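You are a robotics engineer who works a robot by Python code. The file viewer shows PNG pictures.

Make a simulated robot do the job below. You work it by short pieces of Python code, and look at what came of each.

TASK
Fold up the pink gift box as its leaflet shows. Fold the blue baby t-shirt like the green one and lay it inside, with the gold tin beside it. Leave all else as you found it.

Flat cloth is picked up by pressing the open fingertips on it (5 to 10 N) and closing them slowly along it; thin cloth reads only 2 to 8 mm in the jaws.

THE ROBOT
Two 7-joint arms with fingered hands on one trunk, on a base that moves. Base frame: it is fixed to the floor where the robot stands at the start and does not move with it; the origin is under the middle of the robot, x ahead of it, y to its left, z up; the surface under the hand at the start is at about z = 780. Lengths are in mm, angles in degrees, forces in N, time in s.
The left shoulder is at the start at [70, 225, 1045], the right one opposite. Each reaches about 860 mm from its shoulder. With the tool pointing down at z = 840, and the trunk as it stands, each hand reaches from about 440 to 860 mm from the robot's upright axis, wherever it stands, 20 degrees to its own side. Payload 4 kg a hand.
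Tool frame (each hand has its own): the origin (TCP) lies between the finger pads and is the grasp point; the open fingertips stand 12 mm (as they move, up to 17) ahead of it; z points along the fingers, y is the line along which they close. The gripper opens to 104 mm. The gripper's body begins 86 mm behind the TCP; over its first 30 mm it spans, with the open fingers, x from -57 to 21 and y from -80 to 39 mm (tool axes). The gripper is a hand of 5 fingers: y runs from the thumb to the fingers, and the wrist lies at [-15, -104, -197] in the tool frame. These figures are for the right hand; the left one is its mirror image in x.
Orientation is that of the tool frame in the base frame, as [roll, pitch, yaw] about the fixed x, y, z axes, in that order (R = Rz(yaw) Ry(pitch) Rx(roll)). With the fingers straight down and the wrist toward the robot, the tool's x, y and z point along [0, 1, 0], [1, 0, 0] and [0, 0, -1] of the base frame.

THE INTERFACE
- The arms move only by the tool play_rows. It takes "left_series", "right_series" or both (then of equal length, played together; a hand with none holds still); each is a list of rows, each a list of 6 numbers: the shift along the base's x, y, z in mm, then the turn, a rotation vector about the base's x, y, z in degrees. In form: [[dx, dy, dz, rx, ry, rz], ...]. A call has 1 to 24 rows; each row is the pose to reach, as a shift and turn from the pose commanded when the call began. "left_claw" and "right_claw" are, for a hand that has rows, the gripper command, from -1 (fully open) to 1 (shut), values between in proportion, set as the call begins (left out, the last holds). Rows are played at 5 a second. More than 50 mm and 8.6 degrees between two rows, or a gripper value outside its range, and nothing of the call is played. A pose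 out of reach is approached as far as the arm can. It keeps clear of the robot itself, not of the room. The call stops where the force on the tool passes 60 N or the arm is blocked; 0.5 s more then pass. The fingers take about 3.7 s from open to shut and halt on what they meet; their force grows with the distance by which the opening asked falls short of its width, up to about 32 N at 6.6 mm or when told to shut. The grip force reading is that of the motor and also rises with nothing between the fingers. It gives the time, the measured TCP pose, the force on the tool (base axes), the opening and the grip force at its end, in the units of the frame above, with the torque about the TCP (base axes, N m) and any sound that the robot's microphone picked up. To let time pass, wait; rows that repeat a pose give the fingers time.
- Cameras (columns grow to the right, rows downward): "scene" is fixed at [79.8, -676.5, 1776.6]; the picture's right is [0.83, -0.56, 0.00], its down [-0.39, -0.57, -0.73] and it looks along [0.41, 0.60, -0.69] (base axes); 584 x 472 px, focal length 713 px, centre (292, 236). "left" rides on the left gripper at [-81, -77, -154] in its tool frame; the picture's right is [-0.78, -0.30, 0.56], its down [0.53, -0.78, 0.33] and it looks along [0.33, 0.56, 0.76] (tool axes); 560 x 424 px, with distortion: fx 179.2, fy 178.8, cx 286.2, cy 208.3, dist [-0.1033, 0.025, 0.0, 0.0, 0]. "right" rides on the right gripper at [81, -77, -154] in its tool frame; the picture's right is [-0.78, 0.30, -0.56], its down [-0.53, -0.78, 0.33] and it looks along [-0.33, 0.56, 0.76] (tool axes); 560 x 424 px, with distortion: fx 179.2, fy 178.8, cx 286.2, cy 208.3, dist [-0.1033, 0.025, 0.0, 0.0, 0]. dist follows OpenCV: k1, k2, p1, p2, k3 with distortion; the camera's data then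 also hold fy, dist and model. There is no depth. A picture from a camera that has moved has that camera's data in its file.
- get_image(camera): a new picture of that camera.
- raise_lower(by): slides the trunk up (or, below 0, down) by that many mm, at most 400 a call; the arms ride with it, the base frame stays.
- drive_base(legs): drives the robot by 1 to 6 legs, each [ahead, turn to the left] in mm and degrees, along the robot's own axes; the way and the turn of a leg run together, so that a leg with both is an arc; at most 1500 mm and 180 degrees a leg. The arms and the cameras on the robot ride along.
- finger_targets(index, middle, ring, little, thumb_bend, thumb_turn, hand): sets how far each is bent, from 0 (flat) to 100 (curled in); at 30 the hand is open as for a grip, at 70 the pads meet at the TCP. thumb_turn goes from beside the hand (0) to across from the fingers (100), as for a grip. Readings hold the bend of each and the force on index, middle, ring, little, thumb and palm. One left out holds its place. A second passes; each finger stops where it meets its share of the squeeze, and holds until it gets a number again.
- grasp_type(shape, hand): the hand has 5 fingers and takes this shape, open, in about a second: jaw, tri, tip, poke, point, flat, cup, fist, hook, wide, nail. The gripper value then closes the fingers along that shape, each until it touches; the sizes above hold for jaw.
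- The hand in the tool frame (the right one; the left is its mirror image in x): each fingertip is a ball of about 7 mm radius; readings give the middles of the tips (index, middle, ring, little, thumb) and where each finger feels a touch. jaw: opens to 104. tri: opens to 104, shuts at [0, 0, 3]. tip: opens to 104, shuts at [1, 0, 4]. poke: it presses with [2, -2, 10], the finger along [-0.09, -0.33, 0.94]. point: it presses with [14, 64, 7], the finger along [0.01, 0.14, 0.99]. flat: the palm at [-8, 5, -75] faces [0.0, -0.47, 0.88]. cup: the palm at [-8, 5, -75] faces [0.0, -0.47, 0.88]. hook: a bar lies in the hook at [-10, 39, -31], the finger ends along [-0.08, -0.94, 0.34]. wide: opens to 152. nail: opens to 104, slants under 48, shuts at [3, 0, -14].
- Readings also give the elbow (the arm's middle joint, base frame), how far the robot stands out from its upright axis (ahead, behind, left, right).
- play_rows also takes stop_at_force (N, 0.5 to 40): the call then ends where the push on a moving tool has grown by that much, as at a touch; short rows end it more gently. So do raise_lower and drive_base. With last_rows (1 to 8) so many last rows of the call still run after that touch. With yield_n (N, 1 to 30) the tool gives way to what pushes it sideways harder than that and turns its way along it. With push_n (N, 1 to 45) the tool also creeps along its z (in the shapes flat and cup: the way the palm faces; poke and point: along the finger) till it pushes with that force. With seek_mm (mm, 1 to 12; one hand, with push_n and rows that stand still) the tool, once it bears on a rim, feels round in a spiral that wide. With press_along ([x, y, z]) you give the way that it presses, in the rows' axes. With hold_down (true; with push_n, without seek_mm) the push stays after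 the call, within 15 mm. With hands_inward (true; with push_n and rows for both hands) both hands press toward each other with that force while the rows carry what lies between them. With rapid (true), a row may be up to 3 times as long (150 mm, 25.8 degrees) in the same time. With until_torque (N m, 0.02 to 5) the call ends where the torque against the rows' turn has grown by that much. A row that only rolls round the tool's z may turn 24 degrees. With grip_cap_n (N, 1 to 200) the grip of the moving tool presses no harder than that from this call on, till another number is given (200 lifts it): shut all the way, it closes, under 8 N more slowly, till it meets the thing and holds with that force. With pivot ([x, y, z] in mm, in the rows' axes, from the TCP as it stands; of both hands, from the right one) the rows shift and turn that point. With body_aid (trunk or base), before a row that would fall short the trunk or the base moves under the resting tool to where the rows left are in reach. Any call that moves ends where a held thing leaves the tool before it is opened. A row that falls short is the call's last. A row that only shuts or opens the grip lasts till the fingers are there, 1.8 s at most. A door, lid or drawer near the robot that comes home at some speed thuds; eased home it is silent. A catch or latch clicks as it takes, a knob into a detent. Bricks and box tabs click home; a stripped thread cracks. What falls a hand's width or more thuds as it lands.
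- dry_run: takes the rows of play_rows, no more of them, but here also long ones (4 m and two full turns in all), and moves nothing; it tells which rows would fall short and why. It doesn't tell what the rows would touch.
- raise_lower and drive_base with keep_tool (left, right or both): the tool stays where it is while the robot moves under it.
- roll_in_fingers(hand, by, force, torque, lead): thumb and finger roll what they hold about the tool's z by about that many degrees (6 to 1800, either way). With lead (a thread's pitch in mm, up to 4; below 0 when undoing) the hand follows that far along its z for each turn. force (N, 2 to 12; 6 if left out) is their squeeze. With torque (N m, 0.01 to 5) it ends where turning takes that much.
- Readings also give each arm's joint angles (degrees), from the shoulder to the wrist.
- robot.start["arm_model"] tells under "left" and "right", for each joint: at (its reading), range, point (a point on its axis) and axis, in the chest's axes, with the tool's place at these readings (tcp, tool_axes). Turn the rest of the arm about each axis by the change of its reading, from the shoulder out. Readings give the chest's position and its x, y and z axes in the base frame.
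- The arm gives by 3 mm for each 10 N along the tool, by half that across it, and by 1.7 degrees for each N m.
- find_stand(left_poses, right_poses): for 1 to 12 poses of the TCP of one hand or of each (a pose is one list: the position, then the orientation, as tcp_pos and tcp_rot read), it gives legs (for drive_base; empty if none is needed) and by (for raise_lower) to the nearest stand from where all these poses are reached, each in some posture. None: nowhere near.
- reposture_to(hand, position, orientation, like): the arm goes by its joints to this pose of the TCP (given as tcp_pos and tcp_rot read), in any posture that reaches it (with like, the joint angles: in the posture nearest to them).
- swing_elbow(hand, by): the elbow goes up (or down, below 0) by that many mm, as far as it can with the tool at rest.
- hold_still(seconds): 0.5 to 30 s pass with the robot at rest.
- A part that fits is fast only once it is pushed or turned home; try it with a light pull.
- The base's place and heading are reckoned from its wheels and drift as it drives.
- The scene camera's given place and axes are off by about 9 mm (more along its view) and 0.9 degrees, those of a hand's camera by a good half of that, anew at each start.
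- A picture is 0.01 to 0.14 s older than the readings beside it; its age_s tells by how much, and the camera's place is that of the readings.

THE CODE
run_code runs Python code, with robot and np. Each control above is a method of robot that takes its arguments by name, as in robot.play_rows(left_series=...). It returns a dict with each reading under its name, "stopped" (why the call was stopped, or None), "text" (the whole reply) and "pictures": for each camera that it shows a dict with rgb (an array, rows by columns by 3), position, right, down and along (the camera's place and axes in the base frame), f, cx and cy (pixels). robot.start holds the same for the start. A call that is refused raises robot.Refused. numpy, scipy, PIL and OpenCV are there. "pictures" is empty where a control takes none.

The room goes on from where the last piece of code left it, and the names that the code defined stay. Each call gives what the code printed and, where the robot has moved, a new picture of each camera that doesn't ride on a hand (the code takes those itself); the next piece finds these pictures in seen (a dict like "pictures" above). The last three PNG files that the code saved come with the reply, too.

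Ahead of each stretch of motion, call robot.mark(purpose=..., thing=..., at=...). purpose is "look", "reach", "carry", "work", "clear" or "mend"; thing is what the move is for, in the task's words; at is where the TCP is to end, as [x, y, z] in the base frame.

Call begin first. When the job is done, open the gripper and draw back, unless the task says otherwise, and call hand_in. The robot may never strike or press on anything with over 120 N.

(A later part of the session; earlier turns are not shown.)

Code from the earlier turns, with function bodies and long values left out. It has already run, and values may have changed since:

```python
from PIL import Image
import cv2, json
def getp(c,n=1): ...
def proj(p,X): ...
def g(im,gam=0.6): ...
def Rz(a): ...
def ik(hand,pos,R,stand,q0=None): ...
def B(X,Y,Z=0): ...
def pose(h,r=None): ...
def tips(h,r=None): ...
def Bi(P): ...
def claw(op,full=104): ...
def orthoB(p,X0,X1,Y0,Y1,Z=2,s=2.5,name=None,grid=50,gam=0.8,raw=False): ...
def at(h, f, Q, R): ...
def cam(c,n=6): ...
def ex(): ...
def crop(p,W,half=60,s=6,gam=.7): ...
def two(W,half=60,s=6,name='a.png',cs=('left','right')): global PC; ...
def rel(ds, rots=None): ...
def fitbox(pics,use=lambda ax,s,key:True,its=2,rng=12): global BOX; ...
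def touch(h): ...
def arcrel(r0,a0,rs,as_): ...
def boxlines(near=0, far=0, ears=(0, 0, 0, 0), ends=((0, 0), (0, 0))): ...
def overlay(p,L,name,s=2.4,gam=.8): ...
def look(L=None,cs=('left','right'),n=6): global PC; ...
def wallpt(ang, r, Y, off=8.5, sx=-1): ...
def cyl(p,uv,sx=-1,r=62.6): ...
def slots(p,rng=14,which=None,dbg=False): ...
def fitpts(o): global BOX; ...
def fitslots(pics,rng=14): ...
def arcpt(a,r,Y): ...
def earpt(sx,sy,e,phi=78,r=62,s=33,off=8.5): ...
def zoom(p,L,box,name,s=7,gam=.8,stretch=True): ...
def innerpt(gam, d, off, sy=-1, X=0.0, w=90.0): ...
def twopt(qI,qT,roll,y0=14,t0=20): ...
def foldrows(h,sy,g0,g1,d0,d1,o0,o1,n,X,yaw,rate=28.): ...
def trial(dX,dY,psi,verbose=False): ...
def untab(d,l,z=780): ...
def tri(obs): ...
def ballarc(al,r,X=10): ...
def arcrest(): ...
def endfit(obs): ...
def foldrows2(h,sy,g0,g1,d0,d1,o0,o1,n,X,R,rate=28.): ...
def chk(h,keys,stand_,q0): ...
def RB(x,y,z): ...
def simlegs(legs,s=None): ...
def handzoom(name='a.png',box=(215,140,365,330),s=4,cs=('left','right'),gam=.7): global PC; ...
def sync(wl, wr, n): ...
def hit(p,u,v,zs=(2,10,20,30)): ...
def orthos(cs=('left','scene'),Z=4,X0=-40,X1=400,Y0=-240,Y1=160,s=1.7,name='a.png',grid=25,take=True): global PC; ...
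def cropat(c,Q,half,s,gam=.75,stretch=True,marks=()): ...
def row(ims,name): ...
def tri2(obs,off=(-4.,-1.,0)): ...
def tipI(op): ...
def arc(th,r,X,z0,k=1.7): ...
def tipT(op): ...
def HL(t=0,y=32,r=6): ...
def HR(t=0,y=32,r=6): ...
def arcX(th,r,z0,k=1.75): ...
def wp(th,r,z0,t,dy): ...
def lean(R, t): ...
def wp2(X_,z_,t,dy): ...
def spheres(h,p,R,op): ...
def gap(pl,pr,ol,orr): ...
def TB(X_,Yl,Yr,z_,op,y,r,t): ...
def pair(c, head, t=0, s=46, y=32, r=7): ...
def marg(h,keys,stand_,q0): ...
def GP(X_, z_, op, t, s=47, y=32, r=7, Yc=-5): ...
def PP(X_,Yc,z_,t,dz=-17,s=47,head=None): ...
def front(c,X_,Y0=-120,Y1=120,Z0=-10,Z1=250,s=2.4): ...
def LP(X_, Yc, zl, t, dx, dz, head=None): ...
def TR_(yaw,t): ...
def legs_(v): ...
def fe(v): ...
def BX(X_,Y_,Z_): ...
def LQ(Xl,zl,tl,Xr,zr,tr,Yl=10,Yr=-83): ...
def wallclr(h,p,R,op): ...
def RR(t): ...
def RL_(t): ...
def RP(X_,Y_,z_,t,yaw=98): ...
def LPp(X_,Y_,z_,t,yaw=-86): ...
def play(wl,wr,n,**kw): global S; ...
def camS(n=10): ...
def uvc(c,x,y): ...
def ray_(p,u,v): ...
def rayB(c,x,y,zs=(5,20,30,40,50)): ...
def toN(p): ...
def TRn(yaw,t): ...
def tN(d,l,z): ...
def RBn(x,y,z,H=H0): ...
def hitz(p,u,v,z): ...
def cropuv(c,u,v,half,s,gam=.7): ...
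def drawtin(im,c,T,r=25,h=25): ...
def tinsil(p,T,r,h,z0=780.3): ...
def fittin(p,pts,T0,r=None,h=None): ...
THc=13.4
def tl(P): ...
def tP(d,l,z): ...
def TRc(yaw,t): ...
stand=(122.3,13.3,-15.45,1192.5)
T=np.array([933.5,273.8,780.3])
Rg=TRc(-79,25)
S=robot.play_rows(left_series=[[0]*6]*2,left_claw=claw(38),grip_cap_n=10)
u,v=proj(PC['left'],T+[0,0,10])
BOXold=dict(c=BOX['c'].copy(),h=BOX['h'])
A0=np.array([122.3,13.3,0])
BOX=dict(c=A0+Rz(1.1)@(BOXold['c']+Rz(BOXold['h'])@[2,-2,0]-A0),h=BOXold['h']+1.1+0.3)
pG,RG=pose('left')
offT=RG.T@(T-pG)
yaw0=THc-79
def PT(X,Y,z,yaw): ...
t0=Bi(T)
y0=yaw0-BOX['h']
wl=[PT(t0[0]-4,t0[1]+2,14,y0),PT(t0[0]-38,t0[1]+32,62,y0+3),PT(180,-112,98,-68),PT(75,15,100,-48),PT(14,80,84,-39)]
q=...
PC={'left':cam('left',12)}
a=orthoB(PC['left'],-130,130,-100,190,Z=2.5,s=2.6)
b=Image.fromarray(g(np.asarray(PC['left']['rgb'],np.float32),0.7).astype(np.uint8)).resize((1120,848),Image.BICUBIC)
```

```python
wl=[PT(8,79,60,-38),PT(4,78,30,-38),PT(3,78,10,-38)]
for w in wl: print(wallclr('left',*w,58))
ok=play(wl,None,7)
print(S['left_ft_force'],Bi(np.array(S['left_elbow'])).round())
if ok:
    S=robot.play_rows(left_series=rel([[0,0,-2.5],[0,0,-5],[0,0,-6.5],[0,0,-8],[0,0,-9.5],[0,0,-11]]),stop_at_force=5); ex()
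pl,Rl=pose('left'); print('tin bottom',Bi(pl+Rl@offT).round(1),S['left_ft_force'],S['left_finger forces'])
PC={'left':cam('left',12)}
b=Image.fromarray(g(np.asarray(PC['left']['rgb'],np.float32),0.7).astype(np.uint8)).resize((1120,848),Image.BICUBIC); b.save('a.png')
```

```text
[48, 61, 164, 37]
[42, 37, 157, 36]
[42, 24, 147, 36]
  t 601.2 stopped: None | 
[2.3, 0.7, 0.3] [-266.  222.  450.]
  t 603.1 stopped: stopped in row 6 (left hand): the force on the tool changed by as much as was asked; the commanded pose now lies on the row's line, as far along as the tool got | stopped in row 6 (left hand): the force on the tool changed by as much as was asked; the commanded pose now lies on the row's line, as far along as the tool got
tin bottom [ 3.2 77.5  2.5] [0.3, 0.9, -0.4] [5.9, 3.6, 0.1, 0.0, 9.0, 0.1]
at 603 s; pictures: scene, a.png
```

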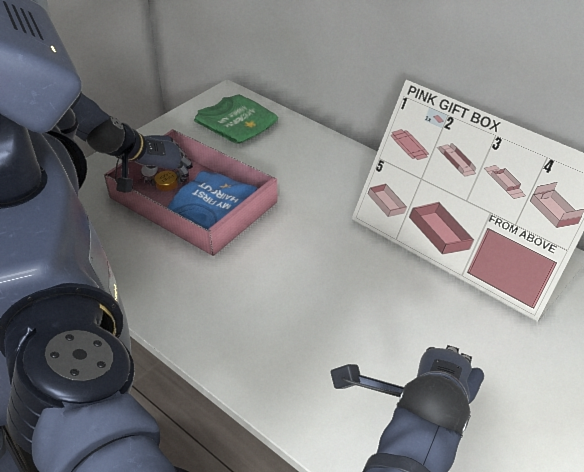

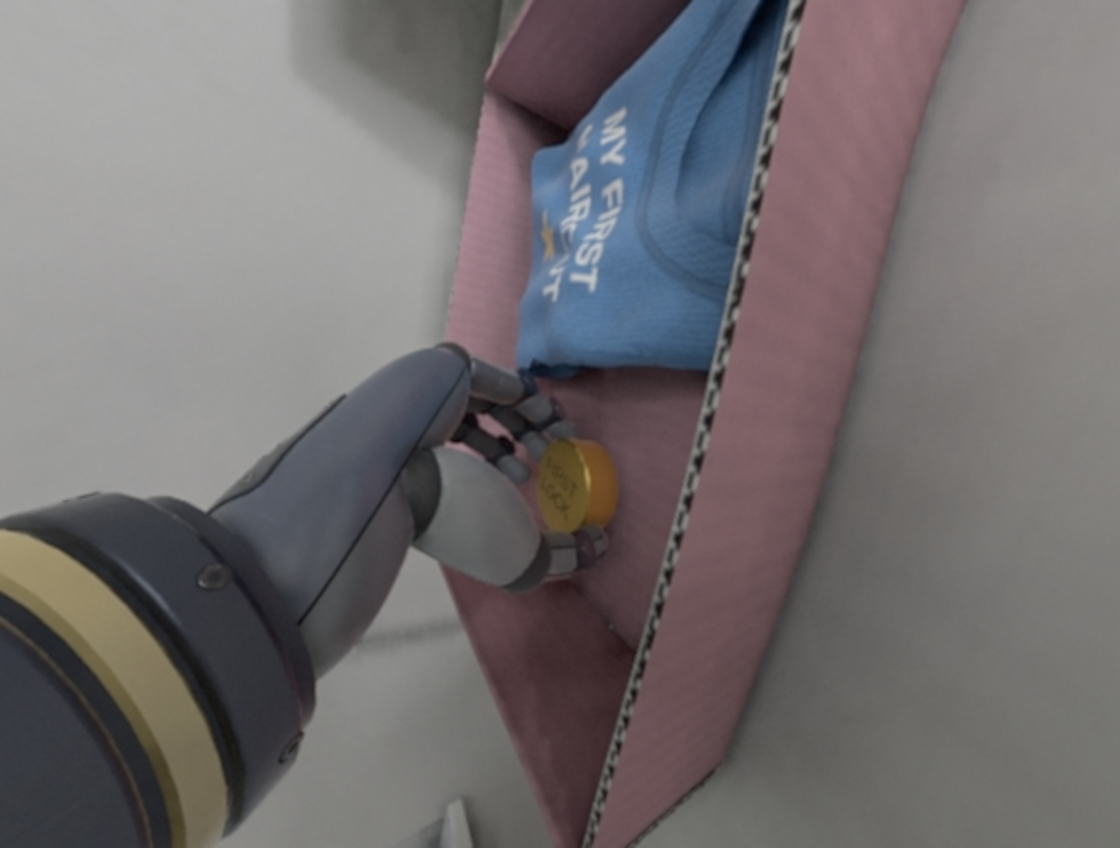

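```python
wl1=[PT(3,78,20,-38),PT(3,80,55,-38),PT(3,86,88,-39)]
wl2=[PT(3,115,125,-41),PT(0,185,165,-44)]
robot.mark(purpose='clear',thing='gold tin',at=list(map(float,wl2[-1][0])))
S=robot.play_rows(left_series=[[0]*6]*2,left_claw=claw(61)); ex(); print(S['left_opening'],S['left_finger forces'])
if S['left_opening']>55:
    ok=play(wl1,None,6)
    if ok: ok=play(wl2,None,8,left_claw=-1)
print(S['left_opening'],S['left_joint angles'],Bi(pose('left')[0]).round())
PC={'scene':camS(16),'left':cam('left',16)}
a=cropat('scene',(80,0,30),110,4,gam=.85,stretch=False)
b=orthoB(PC['left'],-130,130,-170,190,Z=15,s=2.6)
row([a,b],'a.png')
b=Image.fromarray(g(np.asarray(PC['left']['rgb'],np.float32),0.7).astype(np.uint8)).resize((1120,848),Image.BICUBIC); b.save('b.png')
```

```text
t 604.5 stopped: None | 
62.0 [0.0, 0.0, 0.0, 0.1, 0.0, 0.0]
  t 606.2 stopped: None | 
  t 608.4 stopped: None | 
97.5 [41.3, 135.5, -90.7, 113.4, 8.4, 9.5, 57.6] [ -2. 183. 180.]
scene crop origin 101 57 scale 4
at 613 s; pictures: scene, a.png, b.png
```

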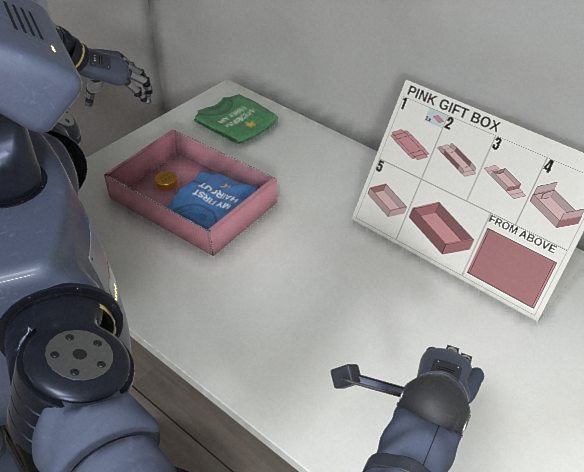

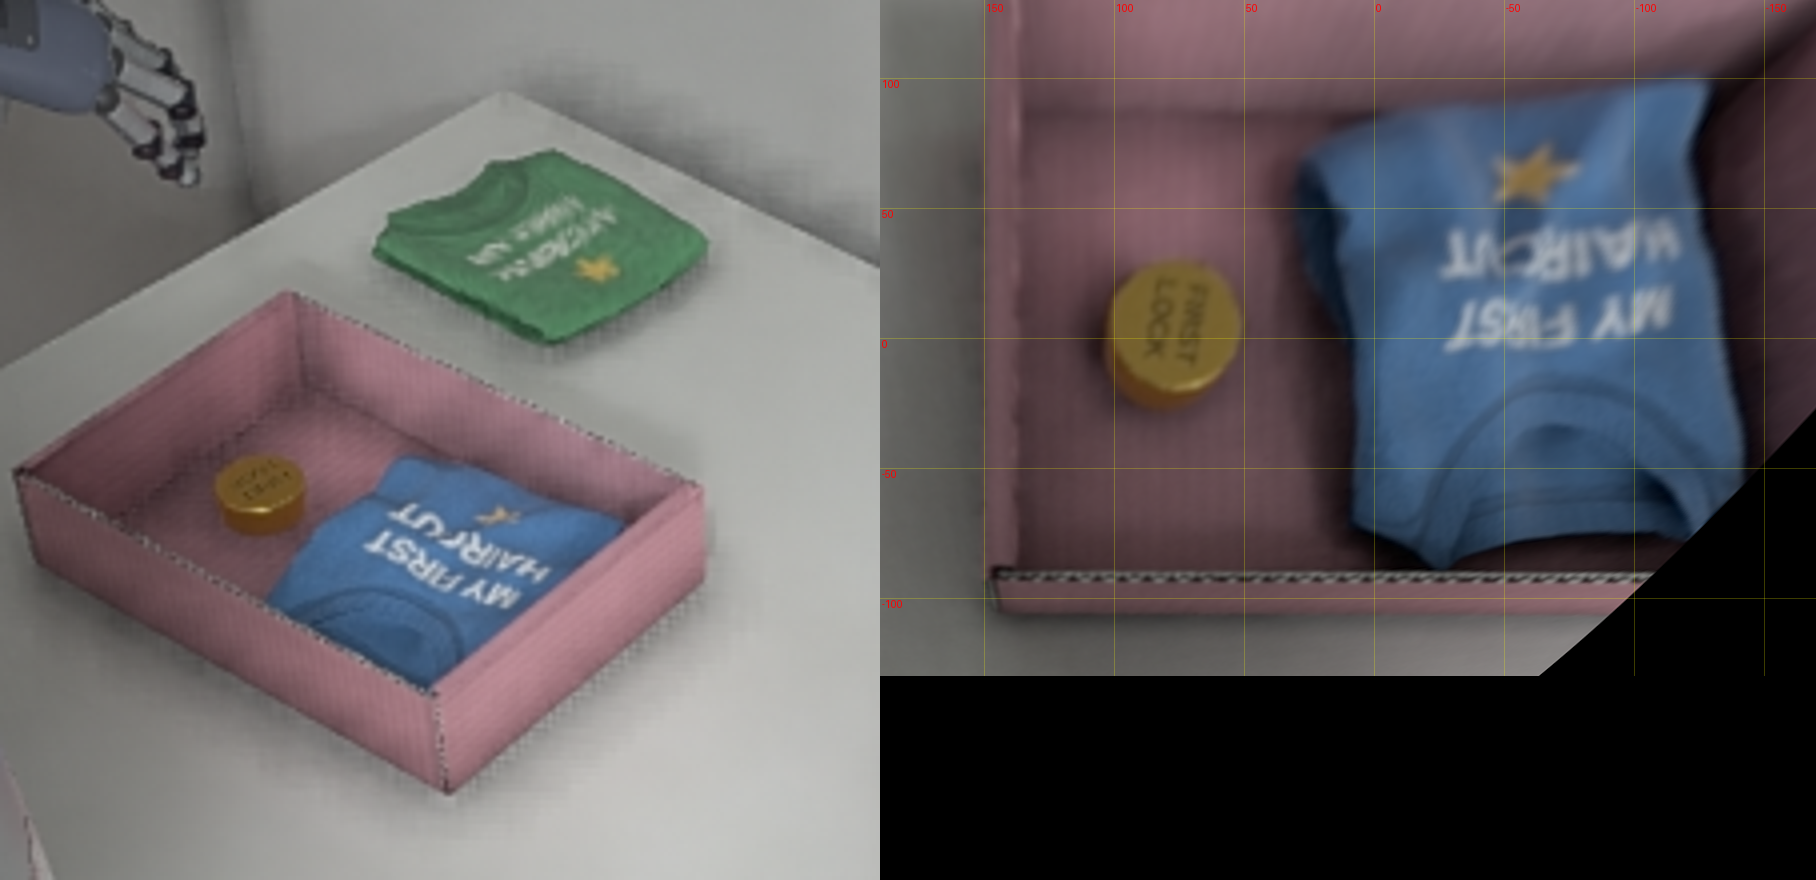

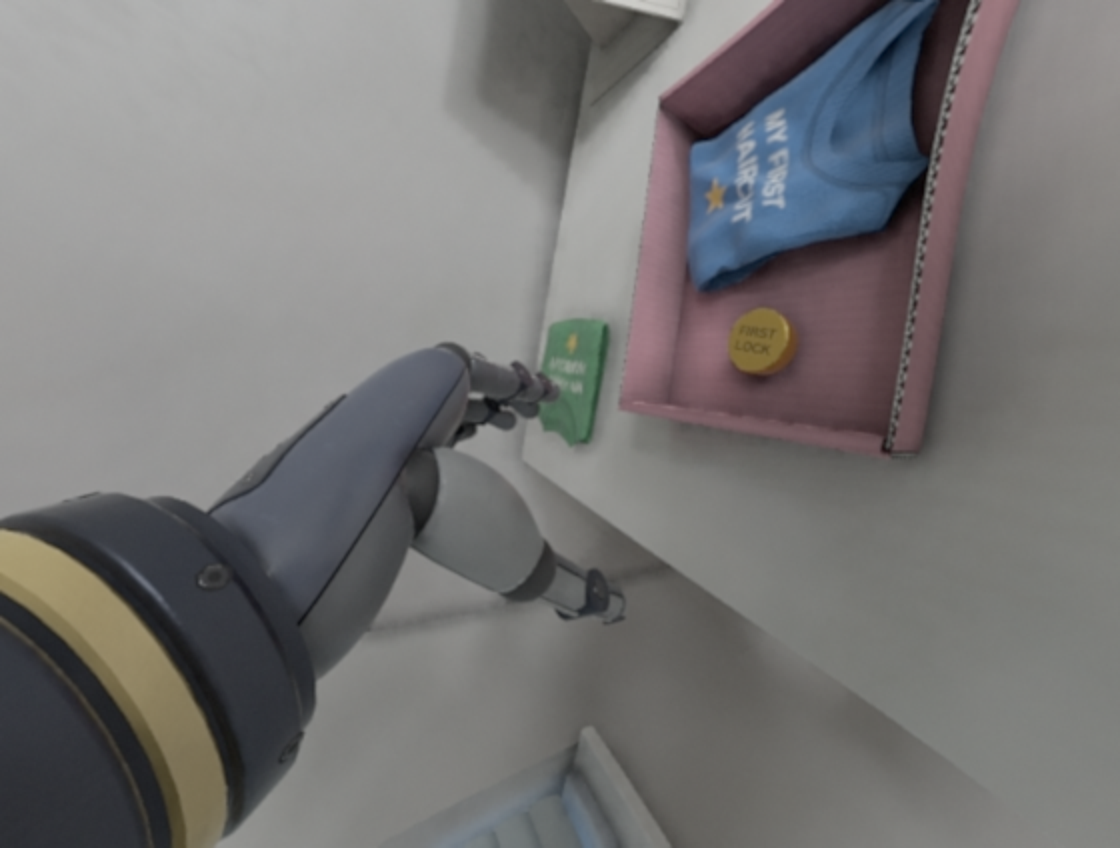

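```python
s0=np.asarray(robot.start['pictures']['scene']['rgb']); s1=np.asarray(getp('scene',8)['rgb'])
row([Image.fromarray(np.clip(x,0,255).astype(np.uint8)).resize((934,755),Image.BICUBIC) for x in (s0,s1)],'a.png')
for nm,(x0,y0,x1,y1) in {'green':(190,90,282,148),'leaflet':(385,75,584,325)}.items():
    a=cv2.cvtColor(np.float32(s0[y0:y1,x0:x1]),cv2.COLOR_RGB2GRAY); b=cv2.cvtColor(np.float32(s1[y0:y1,x0:x1]),cv2.COLOR_RGB2GRAY)
    print(nm,np.round(cv2.phaseCorrelate(a,b)[0],2))
print(S['left_opening'],S['right_opening'],S['left_tcp_pos'],S['right_tcp_pos'])
```

```text
green [-0.04 -0.01]
leaflet [-0.  0.]
97.5 89.2 [510.1, 585.8, 961.0] [528.7, -336.6, 965.1]
at 615 s; pictures: a.png
```

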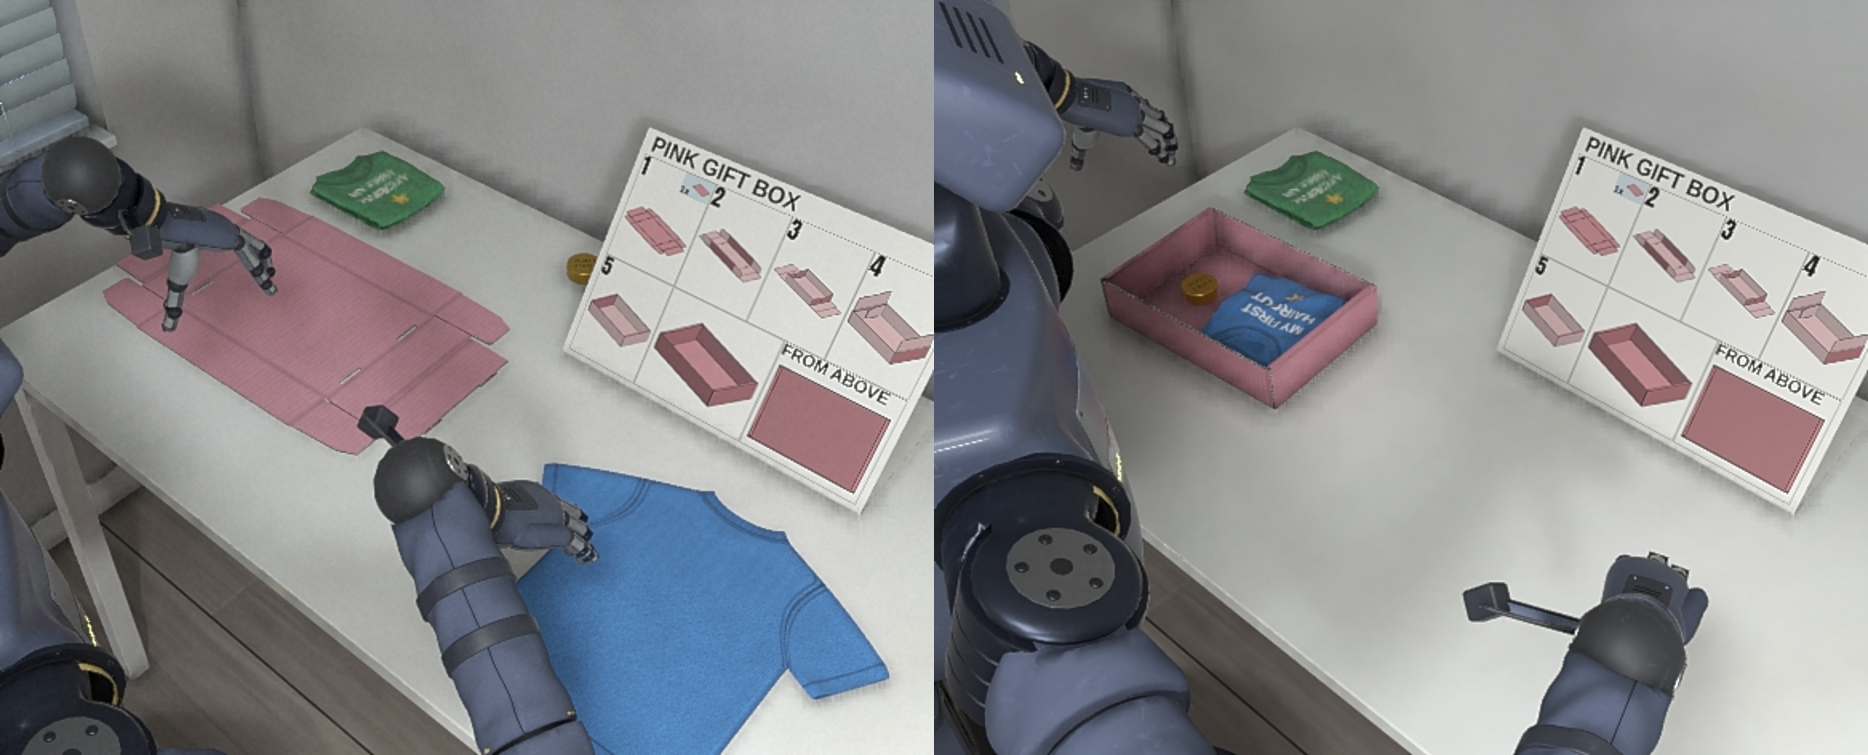

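Request:
hand_in()

```text
Handed in.
```

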